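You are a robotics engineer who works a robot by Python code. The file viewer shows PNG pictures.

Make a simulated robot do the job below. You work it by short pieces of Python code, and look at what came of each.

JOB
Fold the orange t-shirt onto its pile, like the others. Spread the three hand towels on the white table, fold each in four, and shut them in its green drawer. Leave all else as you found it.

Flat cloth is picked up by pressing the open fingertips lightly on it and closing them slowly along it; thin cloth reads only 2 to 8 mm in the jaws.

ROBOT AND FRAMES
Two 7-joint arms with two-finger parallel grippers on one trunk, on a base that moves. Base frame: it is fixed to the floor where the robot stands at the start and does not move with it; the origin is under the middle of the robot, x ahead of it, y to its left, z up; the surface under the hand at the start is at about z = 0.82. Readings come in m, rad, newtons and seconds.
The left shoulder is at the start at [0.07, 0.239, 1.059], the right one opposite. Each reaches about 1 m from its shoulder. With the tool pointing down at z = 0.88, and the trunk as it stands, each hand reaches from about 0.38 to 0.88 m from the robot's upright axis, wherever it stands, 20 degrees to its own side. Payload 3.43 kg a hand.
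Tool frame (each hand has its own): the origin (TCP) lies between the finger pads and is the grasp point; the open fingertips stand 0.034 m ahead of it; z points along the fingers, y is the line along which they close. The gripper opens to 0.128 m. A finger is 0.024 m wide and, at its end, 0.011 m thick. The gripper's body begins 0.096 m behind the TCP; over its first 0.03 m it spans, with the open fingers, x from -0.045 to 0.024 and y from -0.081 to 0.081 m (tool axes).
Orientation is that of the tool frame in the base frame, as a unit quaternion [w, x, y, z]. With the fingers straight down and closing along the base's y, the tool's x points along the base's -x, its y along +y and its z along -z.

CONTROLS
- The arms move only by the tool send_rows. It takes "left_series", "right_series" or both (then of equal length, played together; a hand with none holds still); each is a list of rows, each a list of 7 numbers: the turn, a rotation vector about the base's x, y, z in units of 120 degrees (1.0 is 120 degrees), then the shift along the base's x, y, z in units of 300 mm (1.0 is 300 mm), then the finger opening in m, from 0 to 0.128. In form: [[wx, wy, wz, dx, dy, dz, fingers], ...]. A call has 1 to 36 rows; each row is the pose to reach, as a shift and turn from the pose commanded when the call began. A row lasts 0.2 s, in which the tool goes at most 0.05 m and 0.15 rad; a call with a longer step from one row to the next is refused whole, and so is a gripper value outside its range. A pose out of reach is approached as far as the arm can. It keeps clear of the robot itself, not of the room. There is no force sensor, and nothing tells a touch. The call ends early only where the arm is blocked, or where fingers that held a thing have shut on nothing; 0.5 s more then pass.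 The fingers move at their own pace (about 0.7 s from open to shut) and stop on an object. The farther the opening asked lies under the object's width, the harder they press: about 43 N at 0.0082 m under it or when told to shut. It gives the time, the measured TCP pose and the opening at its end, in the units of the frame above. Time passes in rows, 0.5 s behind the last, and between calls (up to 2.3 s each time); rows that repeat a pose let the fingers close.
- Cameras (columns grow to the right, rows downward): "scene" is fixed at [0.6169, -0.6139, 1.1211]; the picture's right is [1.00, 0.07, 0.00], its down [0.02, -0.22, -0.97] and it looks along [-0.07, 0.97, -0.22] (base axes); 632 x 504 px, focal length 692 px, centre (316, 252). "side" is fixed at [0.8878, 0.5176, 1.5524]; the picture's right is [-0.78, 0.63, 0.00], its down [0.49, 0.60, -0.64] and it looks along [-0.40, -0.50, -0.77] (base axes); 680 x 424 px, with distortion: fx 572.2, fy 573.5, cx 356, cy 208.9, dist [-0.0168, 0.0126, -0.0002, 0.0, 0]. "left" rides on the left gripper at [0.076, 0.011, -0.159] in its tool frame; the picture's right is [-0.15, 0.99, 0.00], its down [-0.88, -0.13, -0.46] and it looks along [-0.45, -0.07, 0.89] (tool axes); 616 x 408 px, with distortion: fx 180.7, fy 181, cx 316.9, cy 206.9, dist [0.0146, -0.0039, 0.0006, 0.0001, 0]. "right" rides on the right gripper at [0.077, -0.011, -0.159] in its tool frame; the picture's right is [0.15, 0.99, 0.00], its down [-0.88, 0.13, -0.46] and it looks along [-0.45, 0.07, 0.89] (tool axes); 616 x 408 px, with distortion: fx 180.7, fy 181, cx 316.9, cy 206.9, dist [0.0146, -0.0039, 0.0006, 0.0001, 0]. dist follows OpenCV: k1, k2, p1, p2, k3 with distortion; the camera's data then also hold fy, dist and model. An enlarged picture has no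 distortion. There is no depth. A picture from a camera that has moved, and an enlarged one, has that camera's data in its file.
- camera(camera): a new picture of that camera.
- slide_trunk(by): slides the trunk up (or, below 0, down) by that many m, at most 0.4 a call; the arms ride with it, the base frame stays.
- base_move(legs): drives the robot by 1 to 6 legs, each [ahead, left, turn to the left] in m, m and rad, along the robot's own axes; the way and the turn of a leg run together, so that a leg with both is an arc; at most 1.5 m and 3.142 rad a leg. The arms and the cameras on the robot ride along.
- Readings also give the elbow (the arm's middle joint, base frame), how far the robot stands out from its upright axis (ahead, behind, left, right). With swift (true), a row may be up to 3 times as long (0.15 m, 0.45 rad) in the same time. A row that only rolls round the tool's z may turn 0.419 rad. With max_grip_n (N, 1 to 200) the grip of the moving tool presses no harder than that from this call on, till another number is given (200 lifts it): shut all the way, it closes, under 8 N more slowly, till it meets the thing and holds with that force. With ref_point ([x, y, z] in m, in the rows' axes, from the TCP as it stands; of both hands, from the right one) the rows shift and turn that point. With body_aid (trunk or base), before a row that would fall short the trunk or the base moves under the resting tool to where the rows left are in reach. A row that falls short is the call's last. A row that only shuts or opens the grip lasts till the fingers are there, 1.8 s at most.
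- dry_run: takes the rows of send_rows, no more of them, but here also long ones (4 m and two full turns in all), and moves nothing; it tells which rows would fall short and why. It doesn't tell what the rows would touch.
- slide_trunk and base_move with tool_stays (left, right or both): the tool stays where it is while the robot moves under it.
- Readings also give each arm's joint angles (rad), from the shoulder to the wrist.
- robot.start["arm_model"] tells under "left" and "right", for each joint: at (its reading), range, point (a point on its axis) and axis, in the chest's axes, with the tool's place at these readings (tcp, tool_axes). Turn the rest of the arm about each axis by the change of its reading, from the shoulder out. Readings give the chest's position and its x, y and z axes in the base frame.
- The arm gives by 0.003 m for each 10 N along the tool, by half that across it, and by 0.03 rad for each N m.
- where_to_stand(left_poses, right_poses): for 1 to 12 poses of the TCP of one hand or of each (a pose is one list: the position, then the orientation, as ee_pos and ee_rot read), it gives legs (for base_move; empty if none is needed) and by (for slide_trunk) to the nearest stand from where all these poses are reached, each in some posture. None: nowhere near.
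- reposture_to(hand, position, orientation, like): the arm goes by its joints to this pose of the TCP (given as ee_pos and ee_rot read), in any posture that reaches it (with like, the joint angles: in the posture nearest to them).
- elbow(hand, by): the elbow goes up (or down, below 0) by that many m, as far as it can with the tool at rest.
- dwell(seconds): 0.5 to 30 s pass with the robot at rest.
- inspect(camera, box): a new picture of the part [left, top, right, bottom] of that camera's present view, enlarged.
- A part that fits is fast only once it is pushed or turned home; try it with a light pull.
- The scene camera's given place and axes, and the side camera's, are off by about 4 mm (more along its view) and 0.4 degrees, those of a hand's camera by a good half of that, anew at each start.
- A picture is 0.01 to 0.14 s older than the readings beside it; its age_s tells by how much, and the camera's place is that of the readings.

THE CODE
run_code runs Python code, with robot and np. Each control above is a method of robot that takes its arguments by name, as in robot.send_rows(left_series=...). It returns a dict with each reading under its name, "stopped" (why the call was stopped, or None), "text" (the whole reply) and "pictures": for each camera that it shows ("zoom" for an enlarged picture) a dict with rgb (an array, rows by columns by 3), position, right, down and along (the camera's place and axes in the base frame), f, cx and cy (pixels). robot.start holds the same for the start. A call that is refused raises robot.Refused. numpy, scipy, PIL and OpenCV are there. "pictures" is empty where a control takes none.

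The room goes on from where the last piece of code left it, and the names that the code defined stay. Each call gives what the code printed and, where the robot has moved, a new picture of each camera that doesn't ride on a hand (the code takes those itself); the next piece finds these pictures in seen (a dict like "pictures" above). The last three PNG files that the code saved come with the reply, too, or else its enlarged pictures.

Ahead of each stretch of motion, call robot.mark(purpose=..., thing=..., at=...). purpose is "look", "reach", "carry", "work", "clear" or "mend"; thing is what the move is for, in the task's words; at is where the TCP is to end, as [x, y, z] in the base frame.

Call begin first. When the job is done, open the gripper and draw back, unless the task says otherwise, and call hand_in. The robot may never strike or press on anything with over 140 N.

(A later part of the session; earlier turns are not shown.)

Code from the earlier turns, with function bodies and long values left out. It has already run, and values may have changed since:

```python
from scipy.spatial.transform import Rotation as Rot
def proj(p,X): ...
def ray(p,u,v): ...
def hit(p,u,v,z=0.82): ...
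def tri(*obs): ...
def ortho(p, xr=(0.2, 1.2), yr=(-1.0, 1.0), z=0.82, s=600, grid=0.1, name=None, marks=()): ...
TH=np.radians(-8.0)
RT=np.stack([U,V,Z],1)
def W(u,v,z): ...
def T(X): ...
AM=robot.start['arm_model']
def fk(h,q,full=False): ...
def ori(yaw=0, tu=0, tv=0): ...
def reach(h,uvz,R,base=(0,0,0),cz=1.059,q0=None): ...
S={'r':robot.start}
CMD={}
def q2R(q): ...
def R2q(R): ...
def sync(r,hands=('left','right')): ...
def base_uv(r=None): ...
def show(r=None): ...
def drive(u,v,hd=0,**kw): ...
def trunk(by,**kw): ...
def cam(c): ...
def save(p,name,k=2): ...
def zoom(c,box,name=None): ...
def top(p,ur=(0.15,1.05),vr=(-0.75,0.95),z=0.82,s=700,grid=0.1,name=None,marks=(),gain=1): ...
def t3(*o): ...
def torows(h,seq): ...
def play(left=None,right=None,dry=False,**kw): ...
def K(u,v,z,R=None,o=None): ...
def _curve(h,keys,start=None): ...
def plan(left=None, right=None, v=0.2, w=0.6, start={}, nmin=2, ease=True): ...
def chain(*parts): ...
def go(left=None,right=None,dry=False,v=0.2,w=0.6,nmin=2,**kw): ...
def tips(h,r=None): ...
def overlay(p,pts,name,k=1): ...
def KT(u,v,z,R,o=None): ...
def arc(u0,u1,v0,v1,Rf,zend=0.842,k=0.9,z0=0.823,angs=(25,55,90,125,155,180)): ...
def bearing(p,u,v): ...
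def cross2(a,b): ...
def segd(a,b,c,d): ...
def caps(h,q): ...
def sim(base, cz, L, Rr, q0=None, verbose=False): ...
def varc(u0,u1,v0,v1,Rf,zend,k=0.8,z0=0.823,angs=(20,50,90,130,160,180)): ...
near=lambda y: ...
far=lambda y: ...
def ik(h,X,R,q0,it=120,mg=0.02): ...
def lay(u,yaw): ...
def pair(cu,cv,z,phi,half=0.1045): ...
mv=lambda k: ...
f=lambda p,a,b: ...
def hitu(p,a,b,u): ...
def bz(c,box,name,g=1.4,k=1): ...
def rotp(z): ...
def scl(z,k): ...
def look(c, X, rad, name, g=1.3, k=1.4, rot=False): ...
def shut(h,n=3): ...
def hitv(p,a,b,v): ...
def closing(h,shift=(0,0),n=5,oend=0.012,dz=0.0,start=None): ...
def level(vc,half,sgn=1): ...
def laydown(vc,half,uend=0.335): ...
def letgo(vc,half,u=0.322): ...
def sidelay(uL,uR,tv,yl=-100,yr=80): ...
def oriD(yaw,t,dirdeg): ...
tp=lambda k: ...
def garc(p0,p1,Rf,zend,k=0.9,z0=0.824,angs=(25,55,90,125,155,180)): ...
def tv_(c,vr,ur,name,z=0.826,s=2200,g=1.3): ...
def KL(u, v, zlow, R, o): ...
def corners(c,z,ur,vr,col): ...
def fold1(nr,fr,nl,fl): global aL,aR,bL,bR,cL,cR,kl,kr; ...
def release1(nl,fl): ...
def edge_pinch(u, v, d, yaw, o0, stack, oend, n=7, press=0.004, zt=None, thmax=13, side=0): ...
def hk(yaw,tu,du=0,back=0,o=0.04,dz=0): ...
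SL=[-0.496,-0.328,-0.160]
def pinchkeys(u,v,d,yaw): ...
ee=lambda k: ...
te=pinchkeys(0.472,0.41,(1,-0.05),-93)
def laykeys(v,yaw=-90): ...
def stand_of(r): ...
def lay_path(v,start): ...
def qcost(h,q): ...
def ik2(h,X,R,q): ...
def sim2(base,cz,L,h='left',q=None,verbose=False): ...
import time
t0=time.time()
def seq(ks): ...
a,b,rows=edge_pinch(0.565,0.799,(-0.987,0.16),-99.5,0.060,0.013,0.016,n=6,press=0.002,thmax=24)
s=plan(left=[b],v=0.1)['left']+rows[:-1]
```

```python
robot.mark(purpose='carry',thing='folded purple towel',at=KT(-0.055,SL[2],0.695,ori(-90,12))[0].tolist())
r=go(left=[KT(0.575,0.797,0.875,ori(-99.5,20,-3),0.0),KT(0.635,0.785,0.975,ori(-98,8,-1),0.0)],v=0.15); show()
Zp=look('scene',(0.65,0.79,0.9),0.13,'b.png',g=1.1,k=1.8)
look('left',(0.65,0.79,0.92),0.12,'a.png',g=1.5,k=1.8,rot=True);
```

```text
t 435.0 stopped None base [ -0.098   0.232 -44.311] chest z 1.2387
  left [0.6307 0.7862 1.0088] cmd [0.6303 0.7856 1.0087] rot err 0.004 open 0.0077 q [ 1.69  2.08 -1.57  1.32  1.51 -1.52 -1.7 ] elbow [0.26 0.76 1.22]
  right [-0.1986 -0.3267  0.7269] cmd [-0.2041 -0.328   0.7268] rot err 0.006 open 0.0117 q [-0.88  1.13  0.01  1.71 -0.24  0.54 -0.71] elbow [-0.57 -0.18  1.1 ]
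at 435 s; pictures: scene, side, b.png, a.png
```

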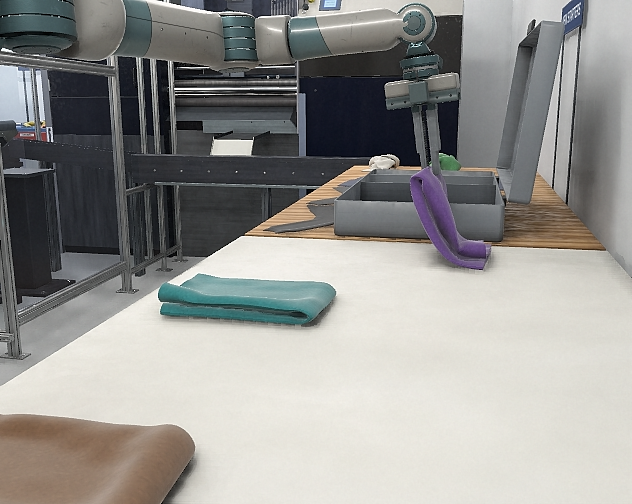

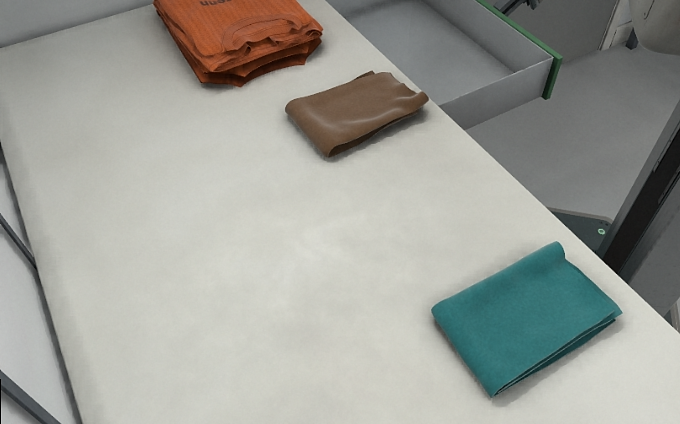

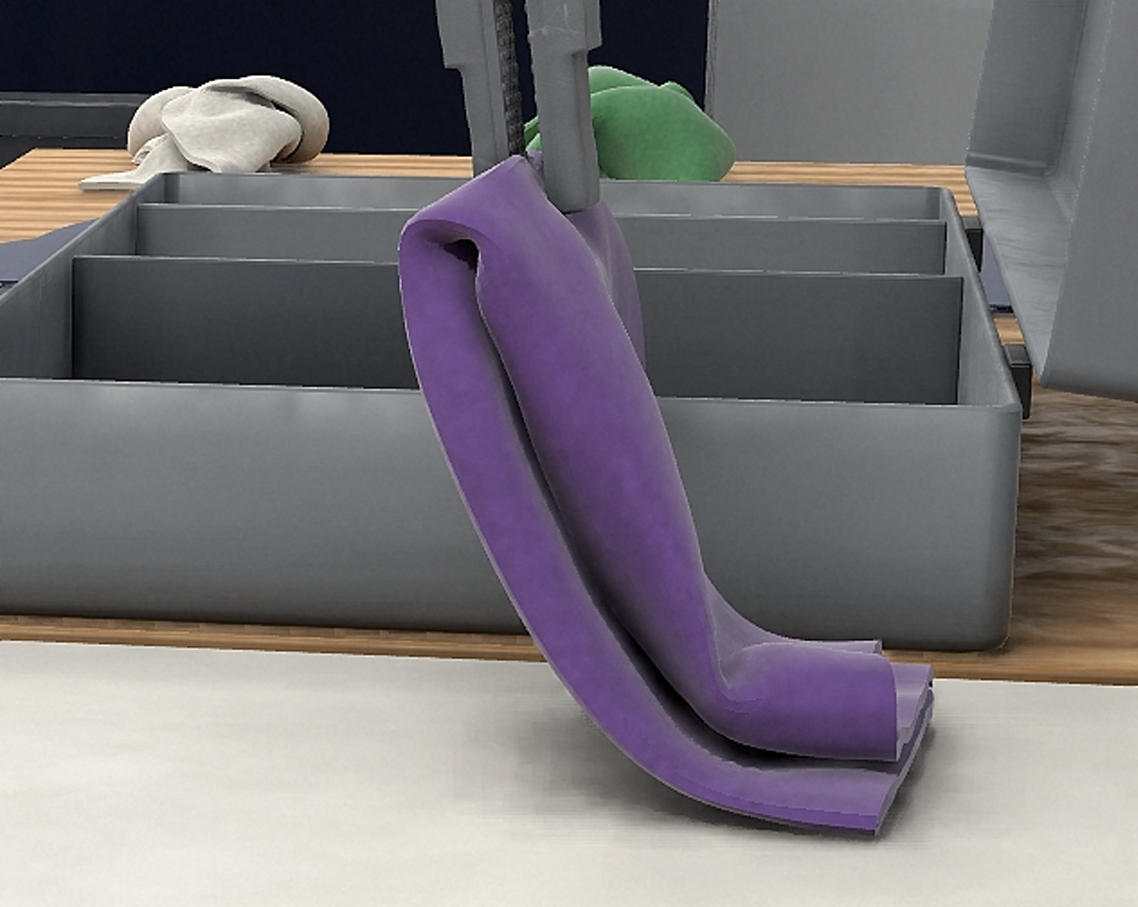

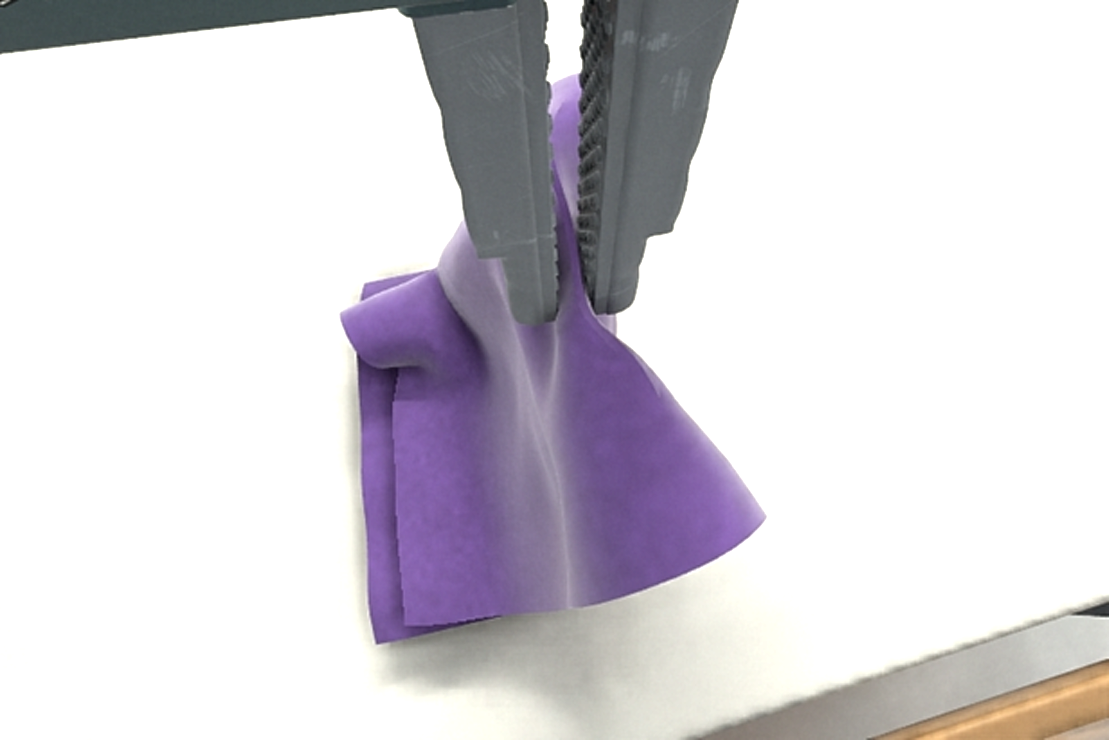

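```python
r=go(left=[KT(0.665,0.765,1.05,ori(-95,8,3),0.0),KT(0.65,0.68,1.105,ori(-85,8,5),0.0)],v=0.18); show()
Zp=look('scene',(0.65,0.68,0.98),0.15,'b.png',g=1.1,k=1.8)
print('tail',hitv(Zp,570,800,0.68))
```

```text
t 437.6 stopped None base [ -0.098   0.232 -44.311] chest z 1.2381
  left [0.6462 0.6772 1.1384] cmd [0.6453 0.677  1.1385] rot err 0.006 open 0.0072 q [ 1.42  1.98 -1.14  1.56  1.49 -1.77 -1.14] elbow [0.3  0.74 1.27]
  right [-0.1986 -0.3267  0.7269] cmd [-0.2041 -0.328   0.7268] rot err 0.003 open 0.0117 q [-0.88  1.13  0.01  1.72 -0.24  0.54 -0.71] elbow [-0.57 -0.18  1.1 ]
tail [0.6541 0.68   0.8643]
at 439 s; pictures: scene, side, b.png
```

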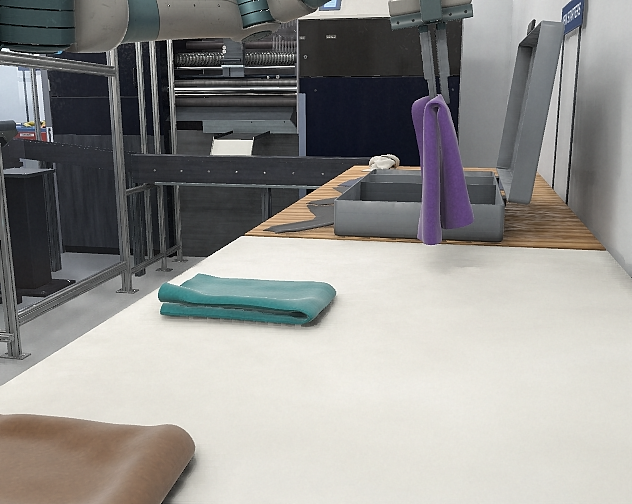

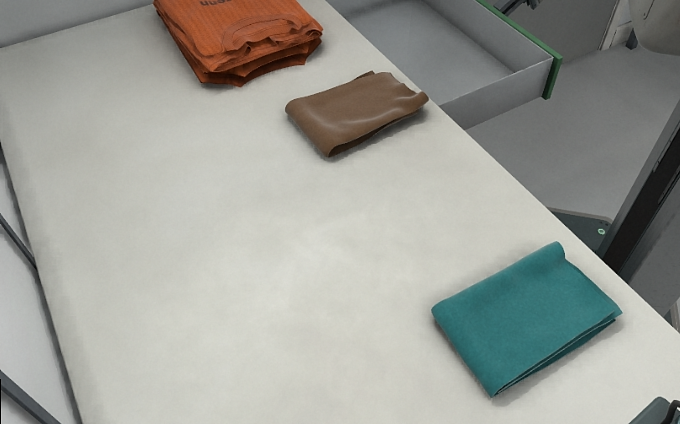

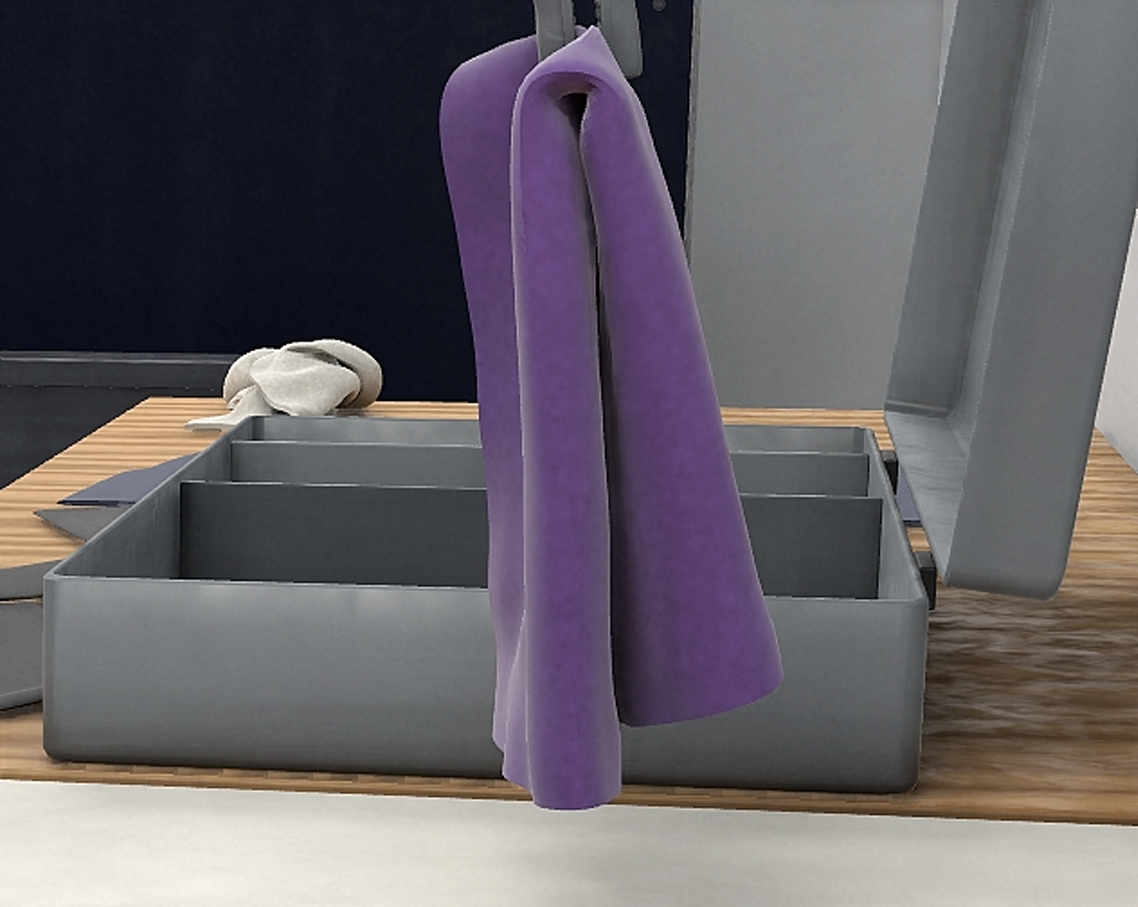

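```python
r=drive(-0.21,0.125,-67,tool_stays='right'); show(); print(r['stopped'])
save(cam('left'),'a.png',2)
```

```text
t 446.0 stopped None base [ -0.211   0.124 -67.287] chest z 1.2381
  left [0.6467 0.2449 1.1388] cmd [0.6467 0.2449 1.1388] rot err 0.000 open 0.0072 q [ 1.42  1.98 -1.14  1.56  1.5  -1.77 -1.14] elbow [0.35 0.44 1.27]
  right [-0.205  -0.3269  0.7271] cmd [-0.205  -0.3269  0.7271] rot err 0.000 open 0.0117 q [ 0.55  1.06 -1.49  1.94 -0.85  0.06 -0.03] elbow [-0.69 -0.29  1.04]
None
at 447 s; pictures: scene, side, a.png
```

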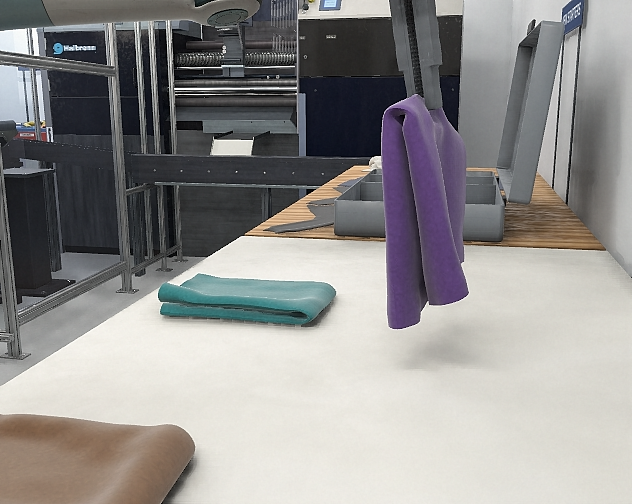

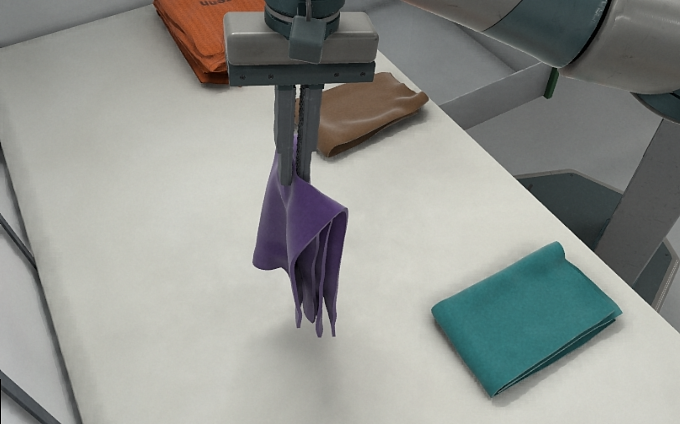

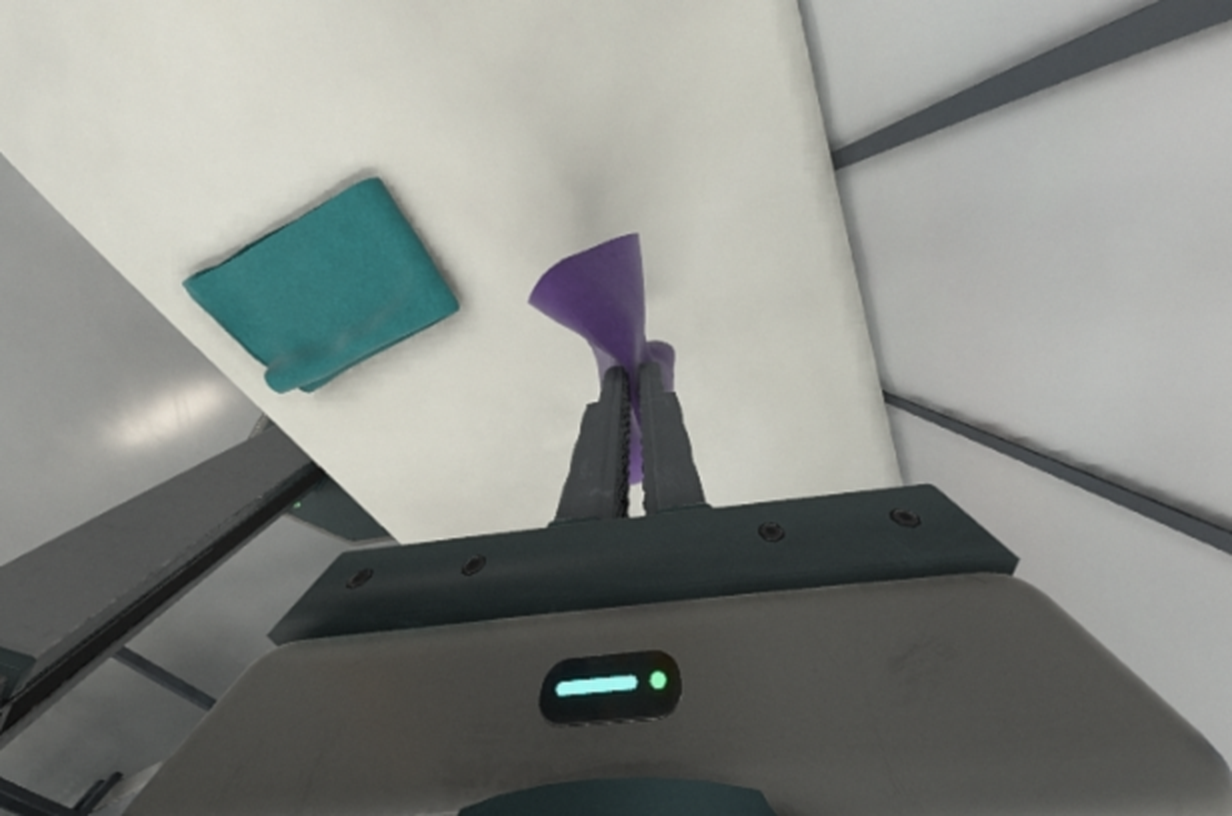

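```python
Z1=look('scene',(0.65,0.245,0.99),0.15,'a.png',g=1.3,k=1.8)
Z2=look('side',(0.65,0.245,0.99),0.13,'b.png',g=1.7,k=1.8)
p,R,_=CMD['left']; print('tip',T(p+R[:,2]*0.034),'y axis',(RT.T@R[:,1]).round(2),'z',(RT.T@R[:,2]).round(2))
```

```text
tip [0.652  0.2458 1.1052] y axis [ 0.94 -0.31  0.14] z [ 0.16  0.03 -0.99]
at 447 s; pictures: a.png, b.png
```

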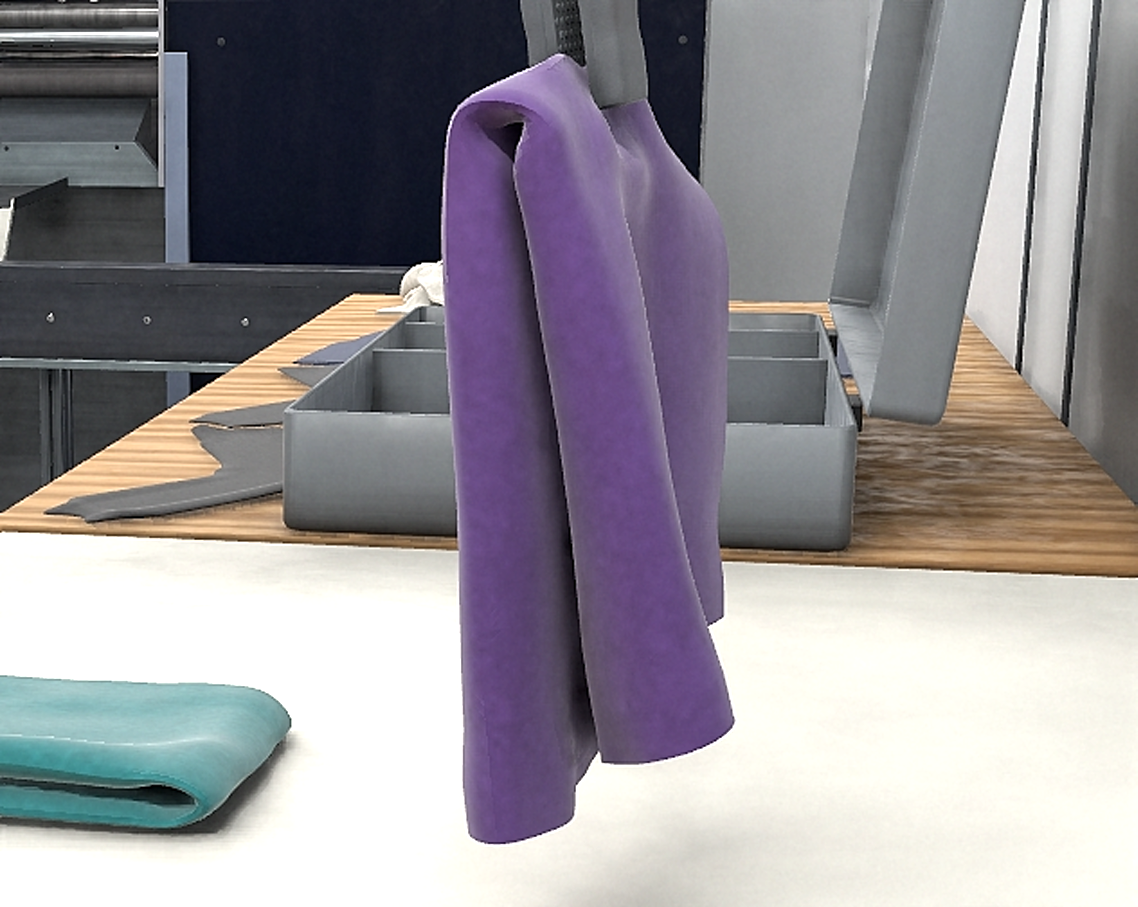

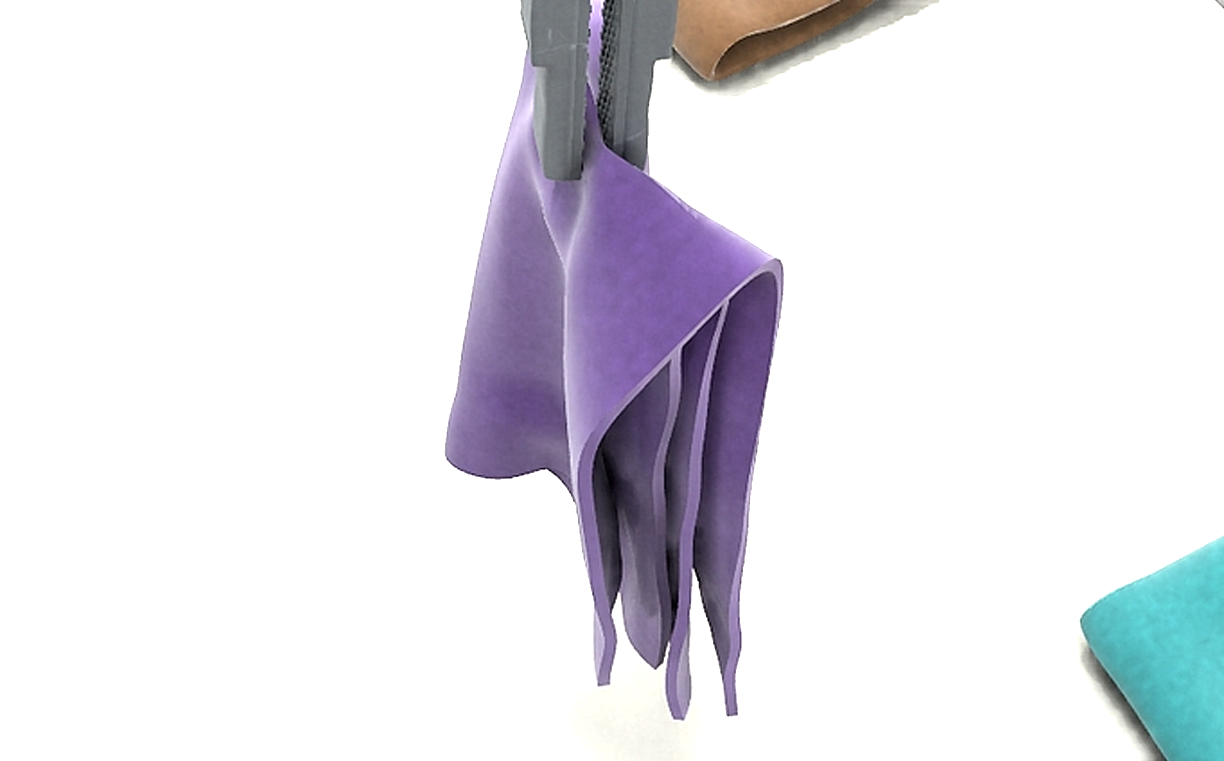

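```python
print('tail',hitv(Z1,510,843,0.19),hitv(Z1,690,750,0.19))
def lay1(v,yaw=-90,L=0.23):
    z0=0.681+L
    return [KT(0.165,v,z0+0.175,ori(yaw,3),0.0),KT(0.158,v,z0+0.10,ori(yaw,4),0.0),KT(0.175,v,z0+0.04,ori(yaw,6),0.0),KT(0.16,v,z0+0.006,ori(yaw,8),0.0),KT(0.10,v,z0-0.03,ori(yaw,10),0.0),KT(0.035,v,z0-0.085,ori(yaw,10),0.0)]
def lay2(v,yaw=-90): return [KT(-0.03,v,0.762,ori(yaw,8),0.0),KT(-0.078,v,0.703,ori(yaw,5),0.0)]
c1=dict(left=[KT(0.45,-0.03,1.118,ori(-98,8,-2),0.0),KT(0.25,-0.145,1.115,ori(-92,4,-2),0.0)]+lay1(SL[2]),v=0.17)
play(**chain(c1,dict(left=lay2(SL[2]))),dry=True)
```

```text
tail [0.6385 0.19   0.8732] [0.6936 0.19   0.9079]
every row is in reach
at 447 s; pictures: scene, side
```

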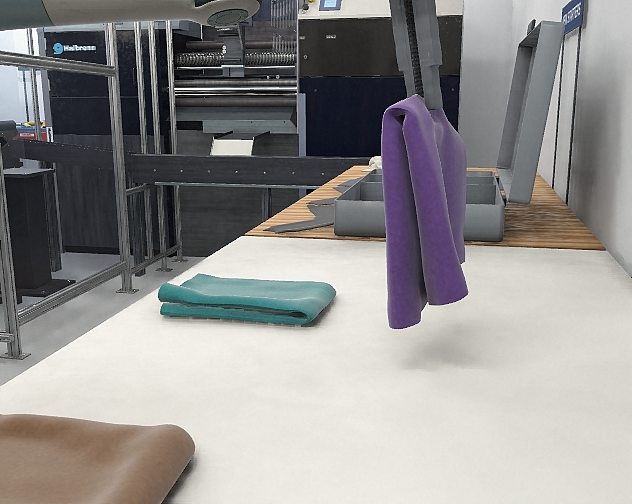

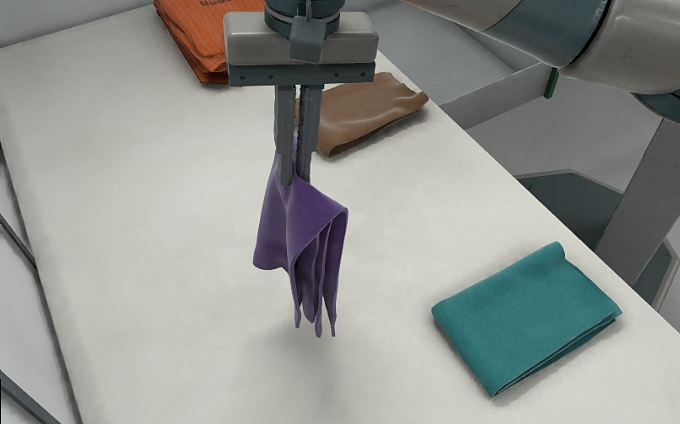

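```python
L1_=lay1(SL[2])
r=go(left=[KT(0.45,-0.03,1.118,ori(-98,8,-2),0.0),KT(0.25,-0.145,1.115,ori(-92,4,-2),0.0),L1_[0],KT(0.158,SL[2],1.04,ori(-90,4),0.0)],v=0.19); show()
Z1=look('left',(0.16,-0.16,0.85),0.2,'a.png',g=1.4,k=1.8,rot=True)
Z2=look('side',(0.16,-0.16,0.88),0.16,'b.png',g=1.5,k=1.8)
Z3=look('right',(0.16,-0.16,0.9),0.2,'c.png',g=1.5,k=1.8,rot=True)
```

```text
t 452.0 stopped None base [ -0.21    0.124 -67.287] chest z 1.2386
  left [ 0.1545 -0.1603  1.0741] cmd [ 0.1556 -0.16    1.0739] rot err 0.006 open 0.007 q [ 1.67  0.87 -1.42  2.44  1.75 -1.73  1.17] elbow [ 0.43 -0.    1.27]
  right [-0.205  -0.3269  0.7271] cmd [-0.205  -0.3269  0.7271] rot err 0.003 open 0.0117 q [ 0.55  1.06 -1.49  1.95 -0.9   0.06  0.02] elbow [-0.69 -0.29  1.04]
at 456 s; pictures: scene, side, a.png, b.png, c.png
```

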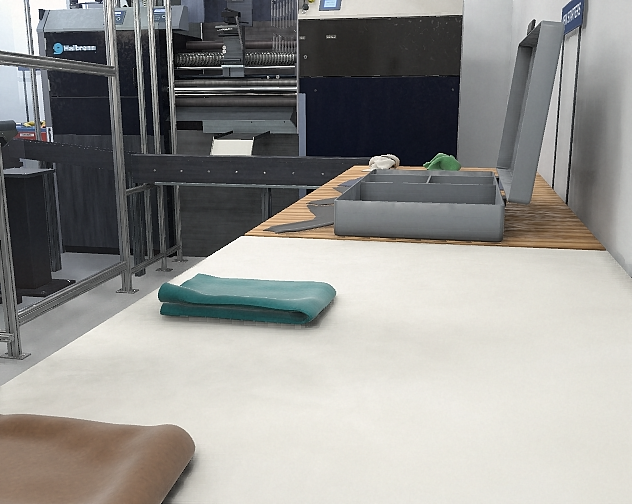

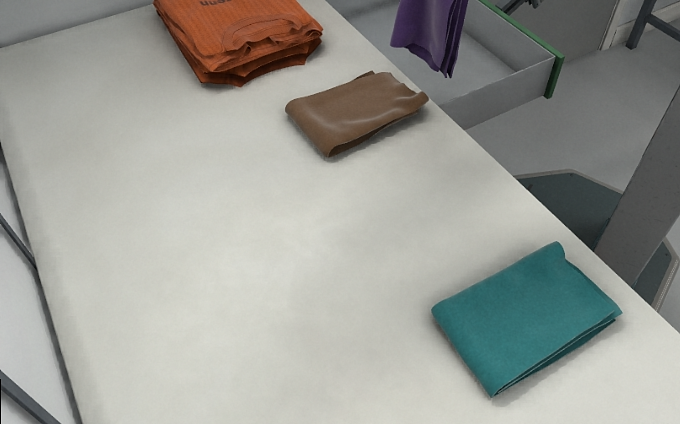

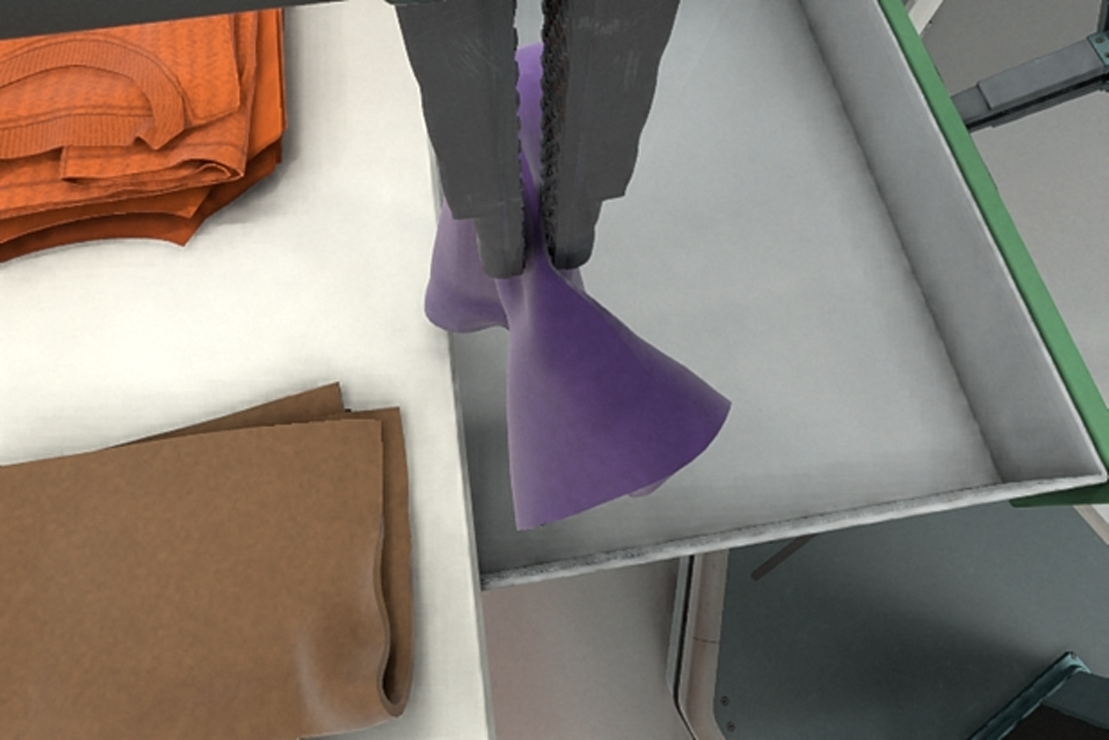

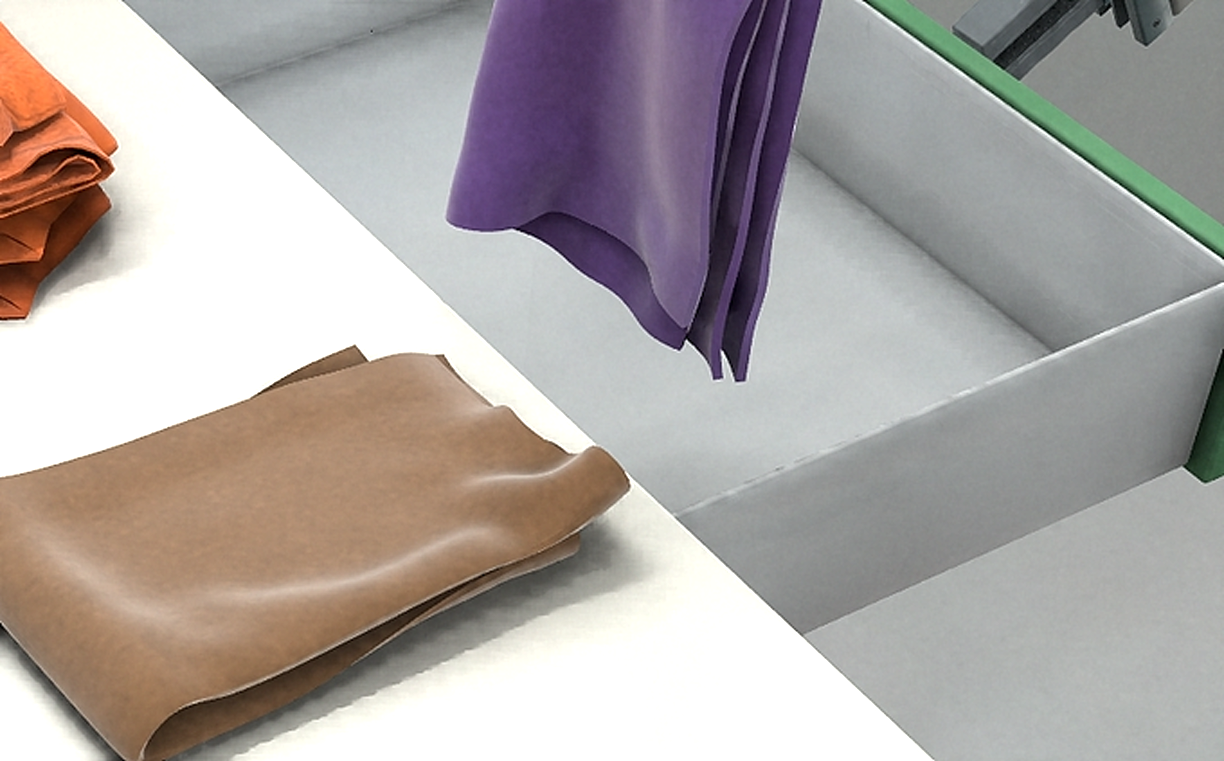

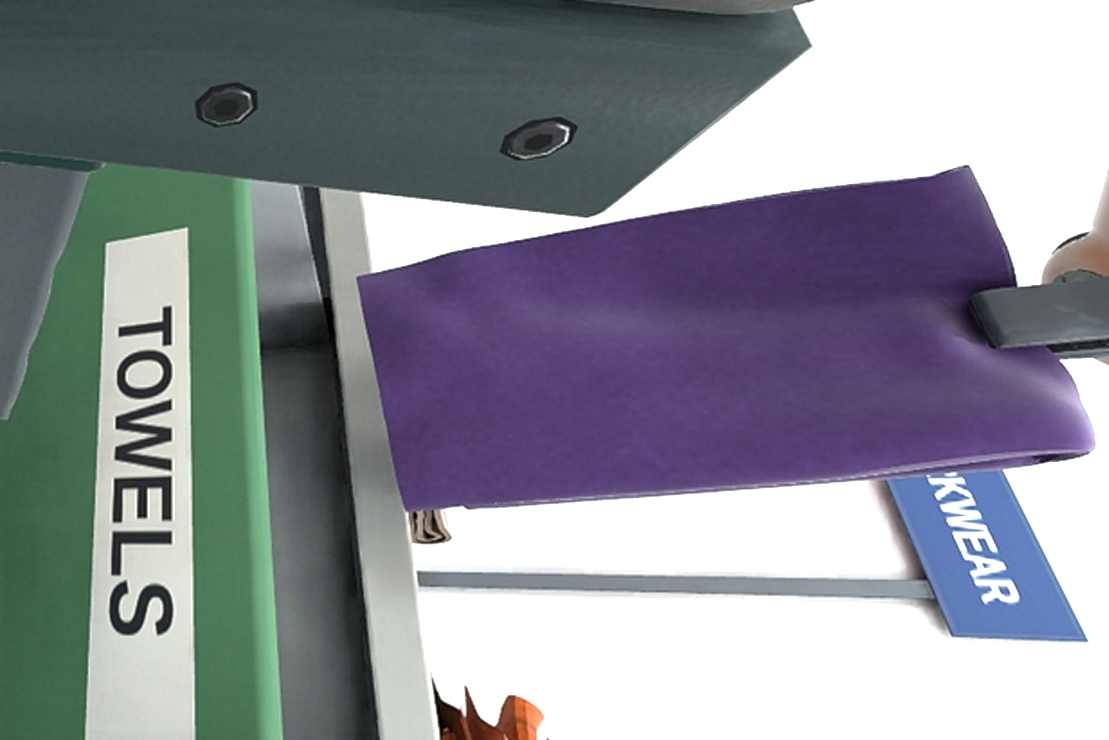

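```python
print('left corner',t3((Z2,742,380),(Z3,358,277)))
print('cone',t3((Z2,448,219),(Z1,426,305)))
print('right corner',hitu(Z3,407,510,0.15))
print('right wall floor',T(hit(Z2,300,60,0.681)),'front floor',T(hit(Z2,900,235,0.681)),T(hit(Z1,940,335,0.681)), 'front top',T(hit(Z1,1000,260,0.7825)))
```

```text
left corner (array([ 0.1346, -0.0961,  0.8141]), [0.0043, 0.0043])
cone (array([ 0.2197, -0.1993,  0.8636]), [0.0033, 0.0033])
right corner [ 0.15   -0.2413  0.8236]
right wall floor [ 0.049  -0.5911  0.681 ] front floor [-0.1364 -0.2786  0.681 ] [-0.1355 -0.1688  0.681 ] front top [-0.1388 -0.1934  0.7825]
at 456 s; pictures: none, as the robot has not moved
```

```python
v=-0.156
ks=[KT(0.138,v,1.01,ori(-90,4),0.0),KT(0.148,v,0.97,ori(-90,5),0.0),KT(0.172,v,0.94,ori(-90,7),0.0),KT(0.158,v,0.915,ori(-90,8),0.0),KT(0.10,v,0.882,ori(-90,10),0.0),KT(0.035,v,0.83,ori(-90,10),0.0)]
r=go(left=ks,v=0.12); show()
Z1=look('left',(0.1,-0.16,0.72),0.17,'a.png',g=1.5,k=1.8,rot=True)
Z2=look('side',(0.08,-0.16,0.77),0.12,'b.png',g=1.5,k=1.8)
```

```text
t 462.4 stopped None base [ -0.21    0.124 -67.287] chest z 1.2379
  left [ 0.029  -0.1563  0.8638] cmd [ 0.0291 -0.156   0.8635] rot err 0.006 open 0.007 q [ 1.25  0.45 -1.75  2.42  1.15 -1.75  1.6 ] elbow [ 0.33 -0.13  1.11]
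  right [-0.2052 -0.3269  0.7271] cmd [-0.205  -0.3269  0.7271] rot err 0.004 open 0.0117 q [ 0.55  1.06 -1.49  1.95 -0.9   0.06  0.02] elbow [-0.69 -0.29  1.04]
at 462 s; pictures: scene, side, a.png, b.png
```

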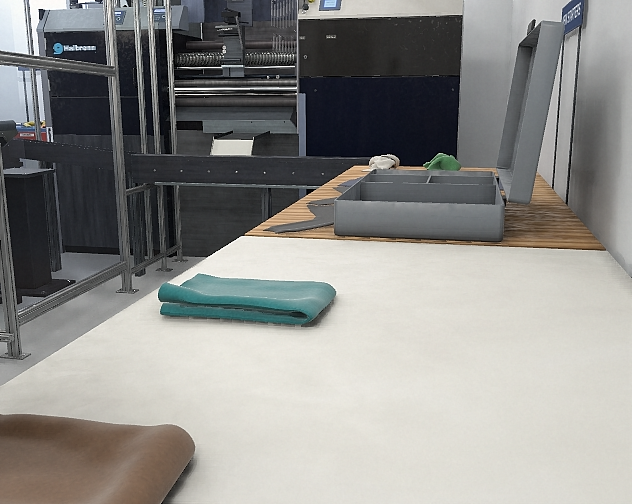

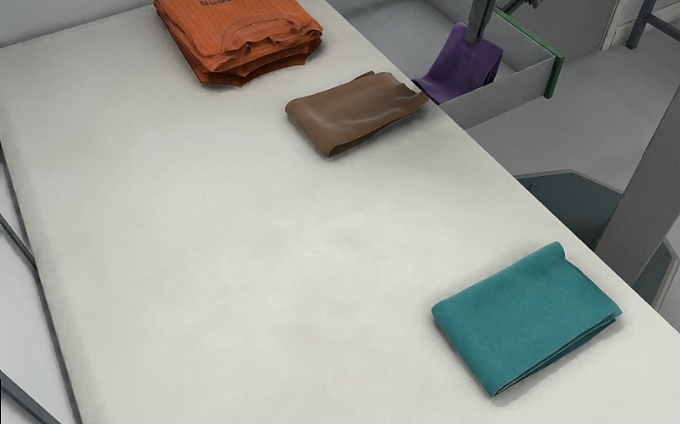

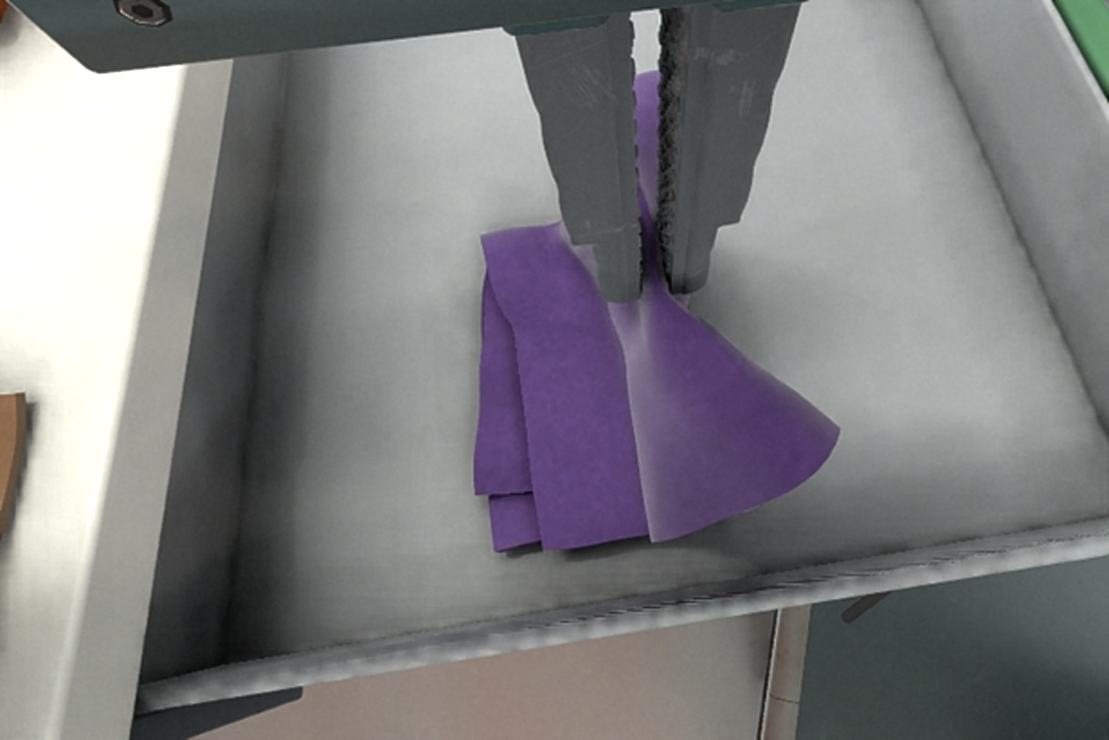

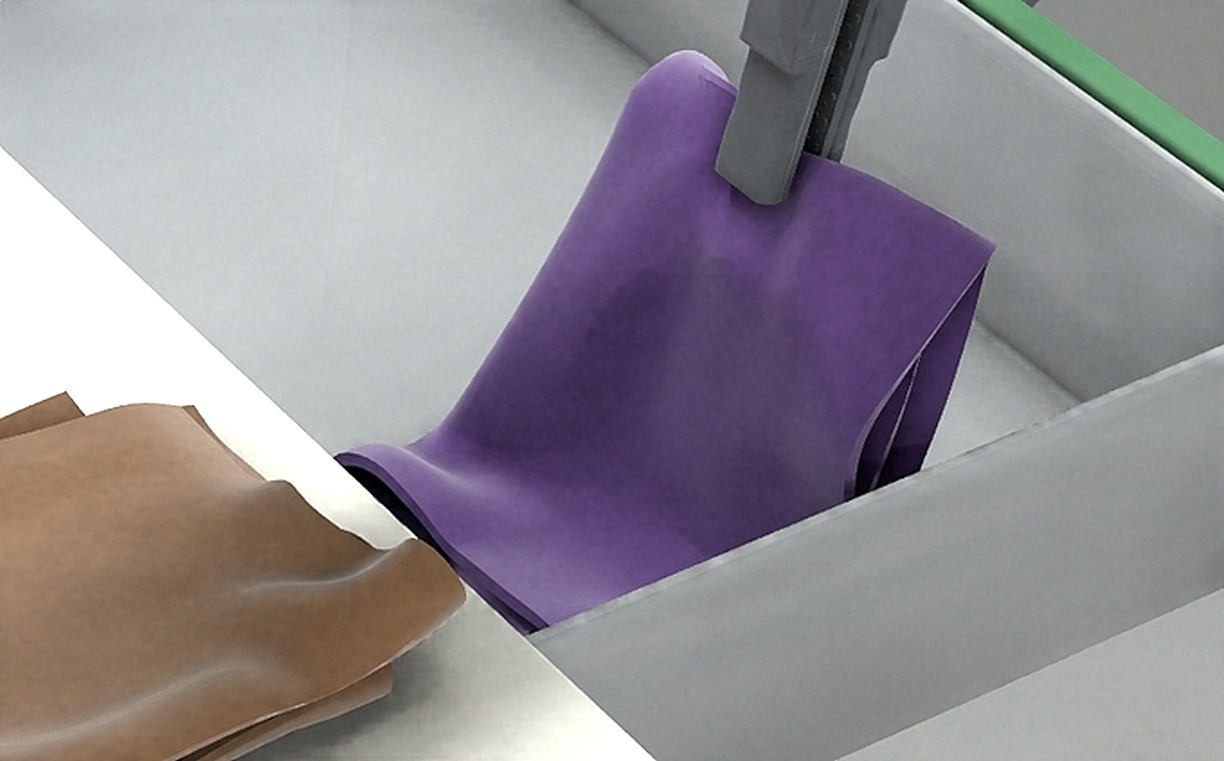

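```python
print('tail',T(hit(Z1,478,490,0.69)),T(hit(Z1,495,550,0.685)),T(hit(Z1,483,236,0.71)),T(hit(Z1,543,548,0.695)))
ks=[KT(-0.028,v,0.768,ori(-90,10),0.0),KT(-0.078,v,0.704,ori(-90,8),0.0)]
r=go(left=ks,v=0.12); show()
Z1=look('left',(0.0,-0.16,0.70),0.14,'a.png',g=1.5,k=1.8,rot=True)
Z2=look('side',(0.0,-0.16,0.73),0.12,'b.png',g=1.5,k=1.8)
```

```text
tail [ 0.1481 -0.1167  0.69  ] [ 0.1428 -0.09    0.685 ] [ 0.1325 -0.2384  0.71  ] [ 0.1167 -0.0873  0.695 ]
t 464.6 stopped None base [ -0.21    0.124 -67.287] chest z 1.2379
  left [-0.0834 -0.1561  0.7383] cmd [-0.0827 -0.156   0.7377] rot err 0.007 open 0.007 q [ 1.06  0.17 -1.95  2.13  0.92 -1.63  1.69] elbow [ 0.22 -0.17  1.02]
  right [-0.2052 -0.3269  0.7271] cmd [-0.205  -0.3269  0.7271] rot err 0.004 open 0.0117 q [ 0.55  1.06 -1.5   1.95 -0.9   0.05  0.02] elbow [-0.69 -0.29  1.04]
at 465 s; pictures: scene, side, a.png, b.png
```

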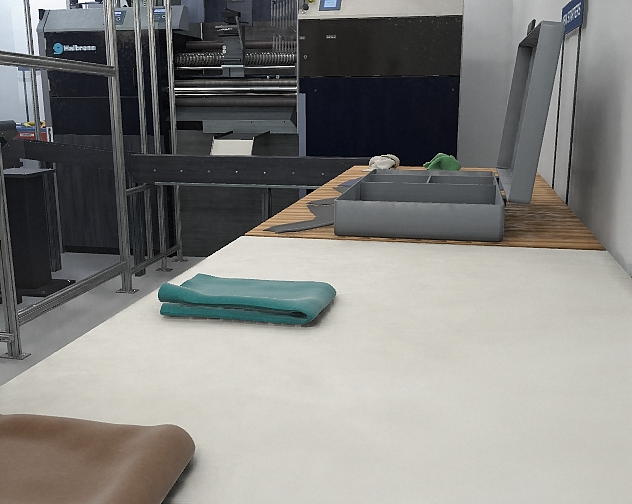

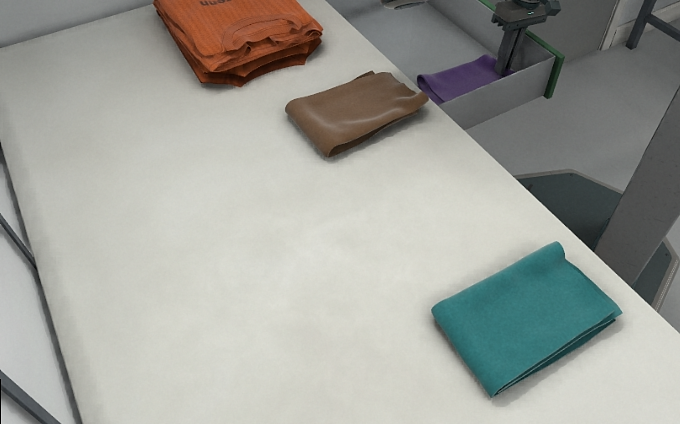

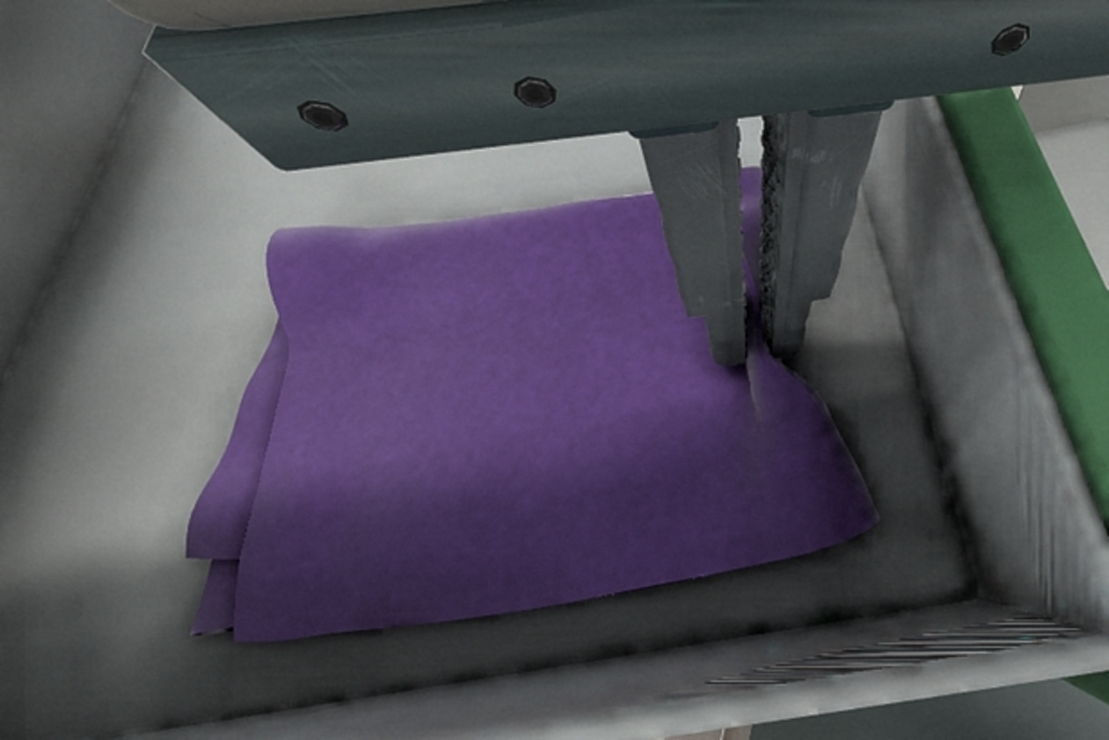

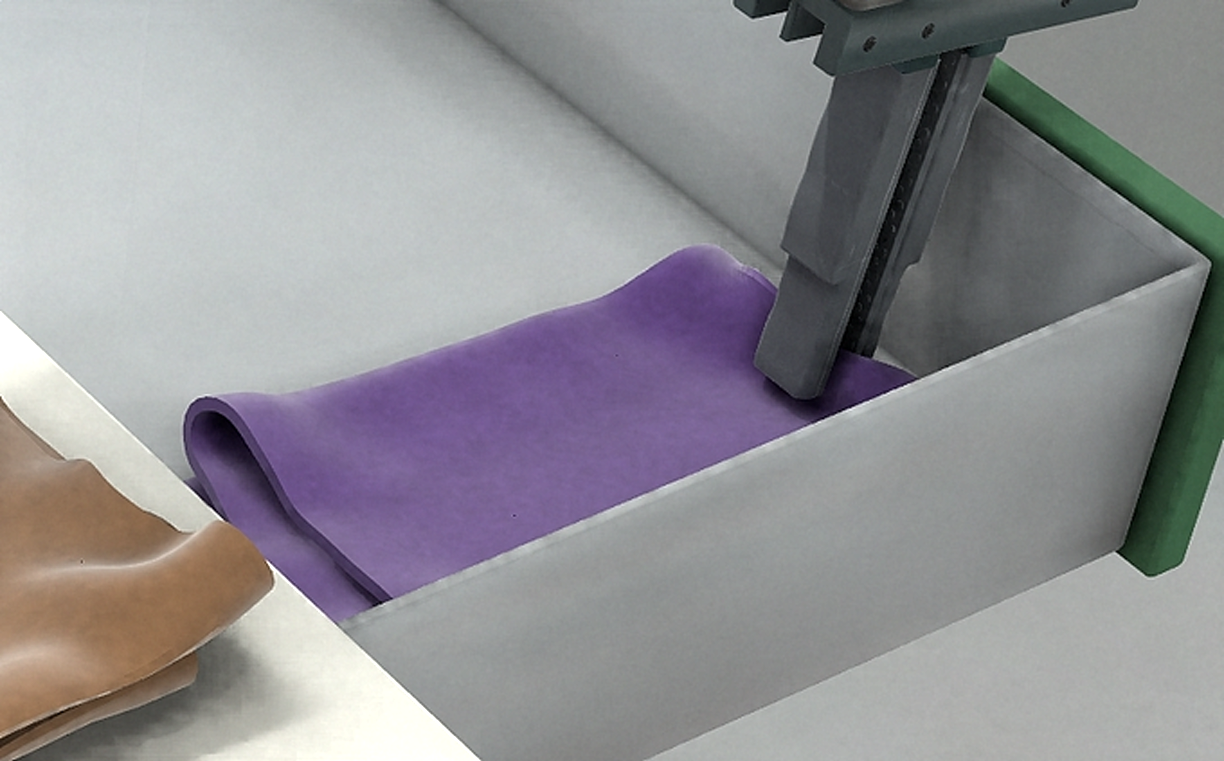

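```python
a,b,rows=edge_pinch(0.451,-0.089,(1,0.035),-88,0.060,0.013,0.016,n=6,press=0.002,thmax=24)
s1=plan(left=[KT(-0.078,v,0.706,ori(-90,5),0.022),KT(-0.08,v,0.716,ori(-90,3),0.03)],v=0.03,nmin=3)['left']
s1=chain(dict(left=[KT(-0.078,v,0.708,ori(-90,4),0.028)],nmin=3,ease=False),dict(left=[KT(-0.078,v,0.76,ori(-90,3),0.03),KT(-0.03,v,0.85,ori(-90,2),0.035)],v=0.16))
robot.mark(purpose='clear',thing='folded purple towel',at=s1['left'][-1][0].tolist())
c2=dict(left=[KT(0.19,-0.14,0.915,ori(-89,0),0.05),KT(0.38,-0.10,0.91,ori(-88,-7),0.06),(a[0]+W(0,0,0.02),a[1],a[2])],v=0.22)
r=play(**s1); show()
Z1=look('left',(0.02,-0.16,0.70),0.14,'a.png',g=1.5,k=1.8,rot=True)
tv_('left',(-0.3,-0.03),(-0.16,0.2),'b.png',z=0.70)
print(corners('left',0.697,(-0.16,0.2),(-0.3,-0.03),'purple'))
play(**chain(c2,dict(left=[b]),dict(left=[rows[-2]])),dry=True)
```

```text
t 466.8 stopped None base [ -0.21    0.124 -67.287] chest z 1.2379
  left [-0.0315 -0.1552  0.8843] cmd [-0.0312 -0.156   0.884 ] rot err 0.005 open 0.0342 q [ 1.28  0.36 -1.71  2.43  1.22 -1.66  1.69] elbow [ 0.3  -0.16  1.12]
  right [-0.2053 -0.327   0.7271] cmd [-0.205  -0.3269  0.7271] rot err 0.003 open 0.0117 q [ 0.55  1.06 -1.49  1.95 -0.9   0.06  0.02] elbow [-0.69 -0.29  1.04]
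{'nr': array([-0.099, -0.211]), 'fr': array([ 0.116, -0.245]), 'nl': array([-0.105, -0.084]), 'fl': array([ 0.129, -0.09 ])}
every row is in reach
at 467 s; pictures: scene, side, a.png, b.png
```

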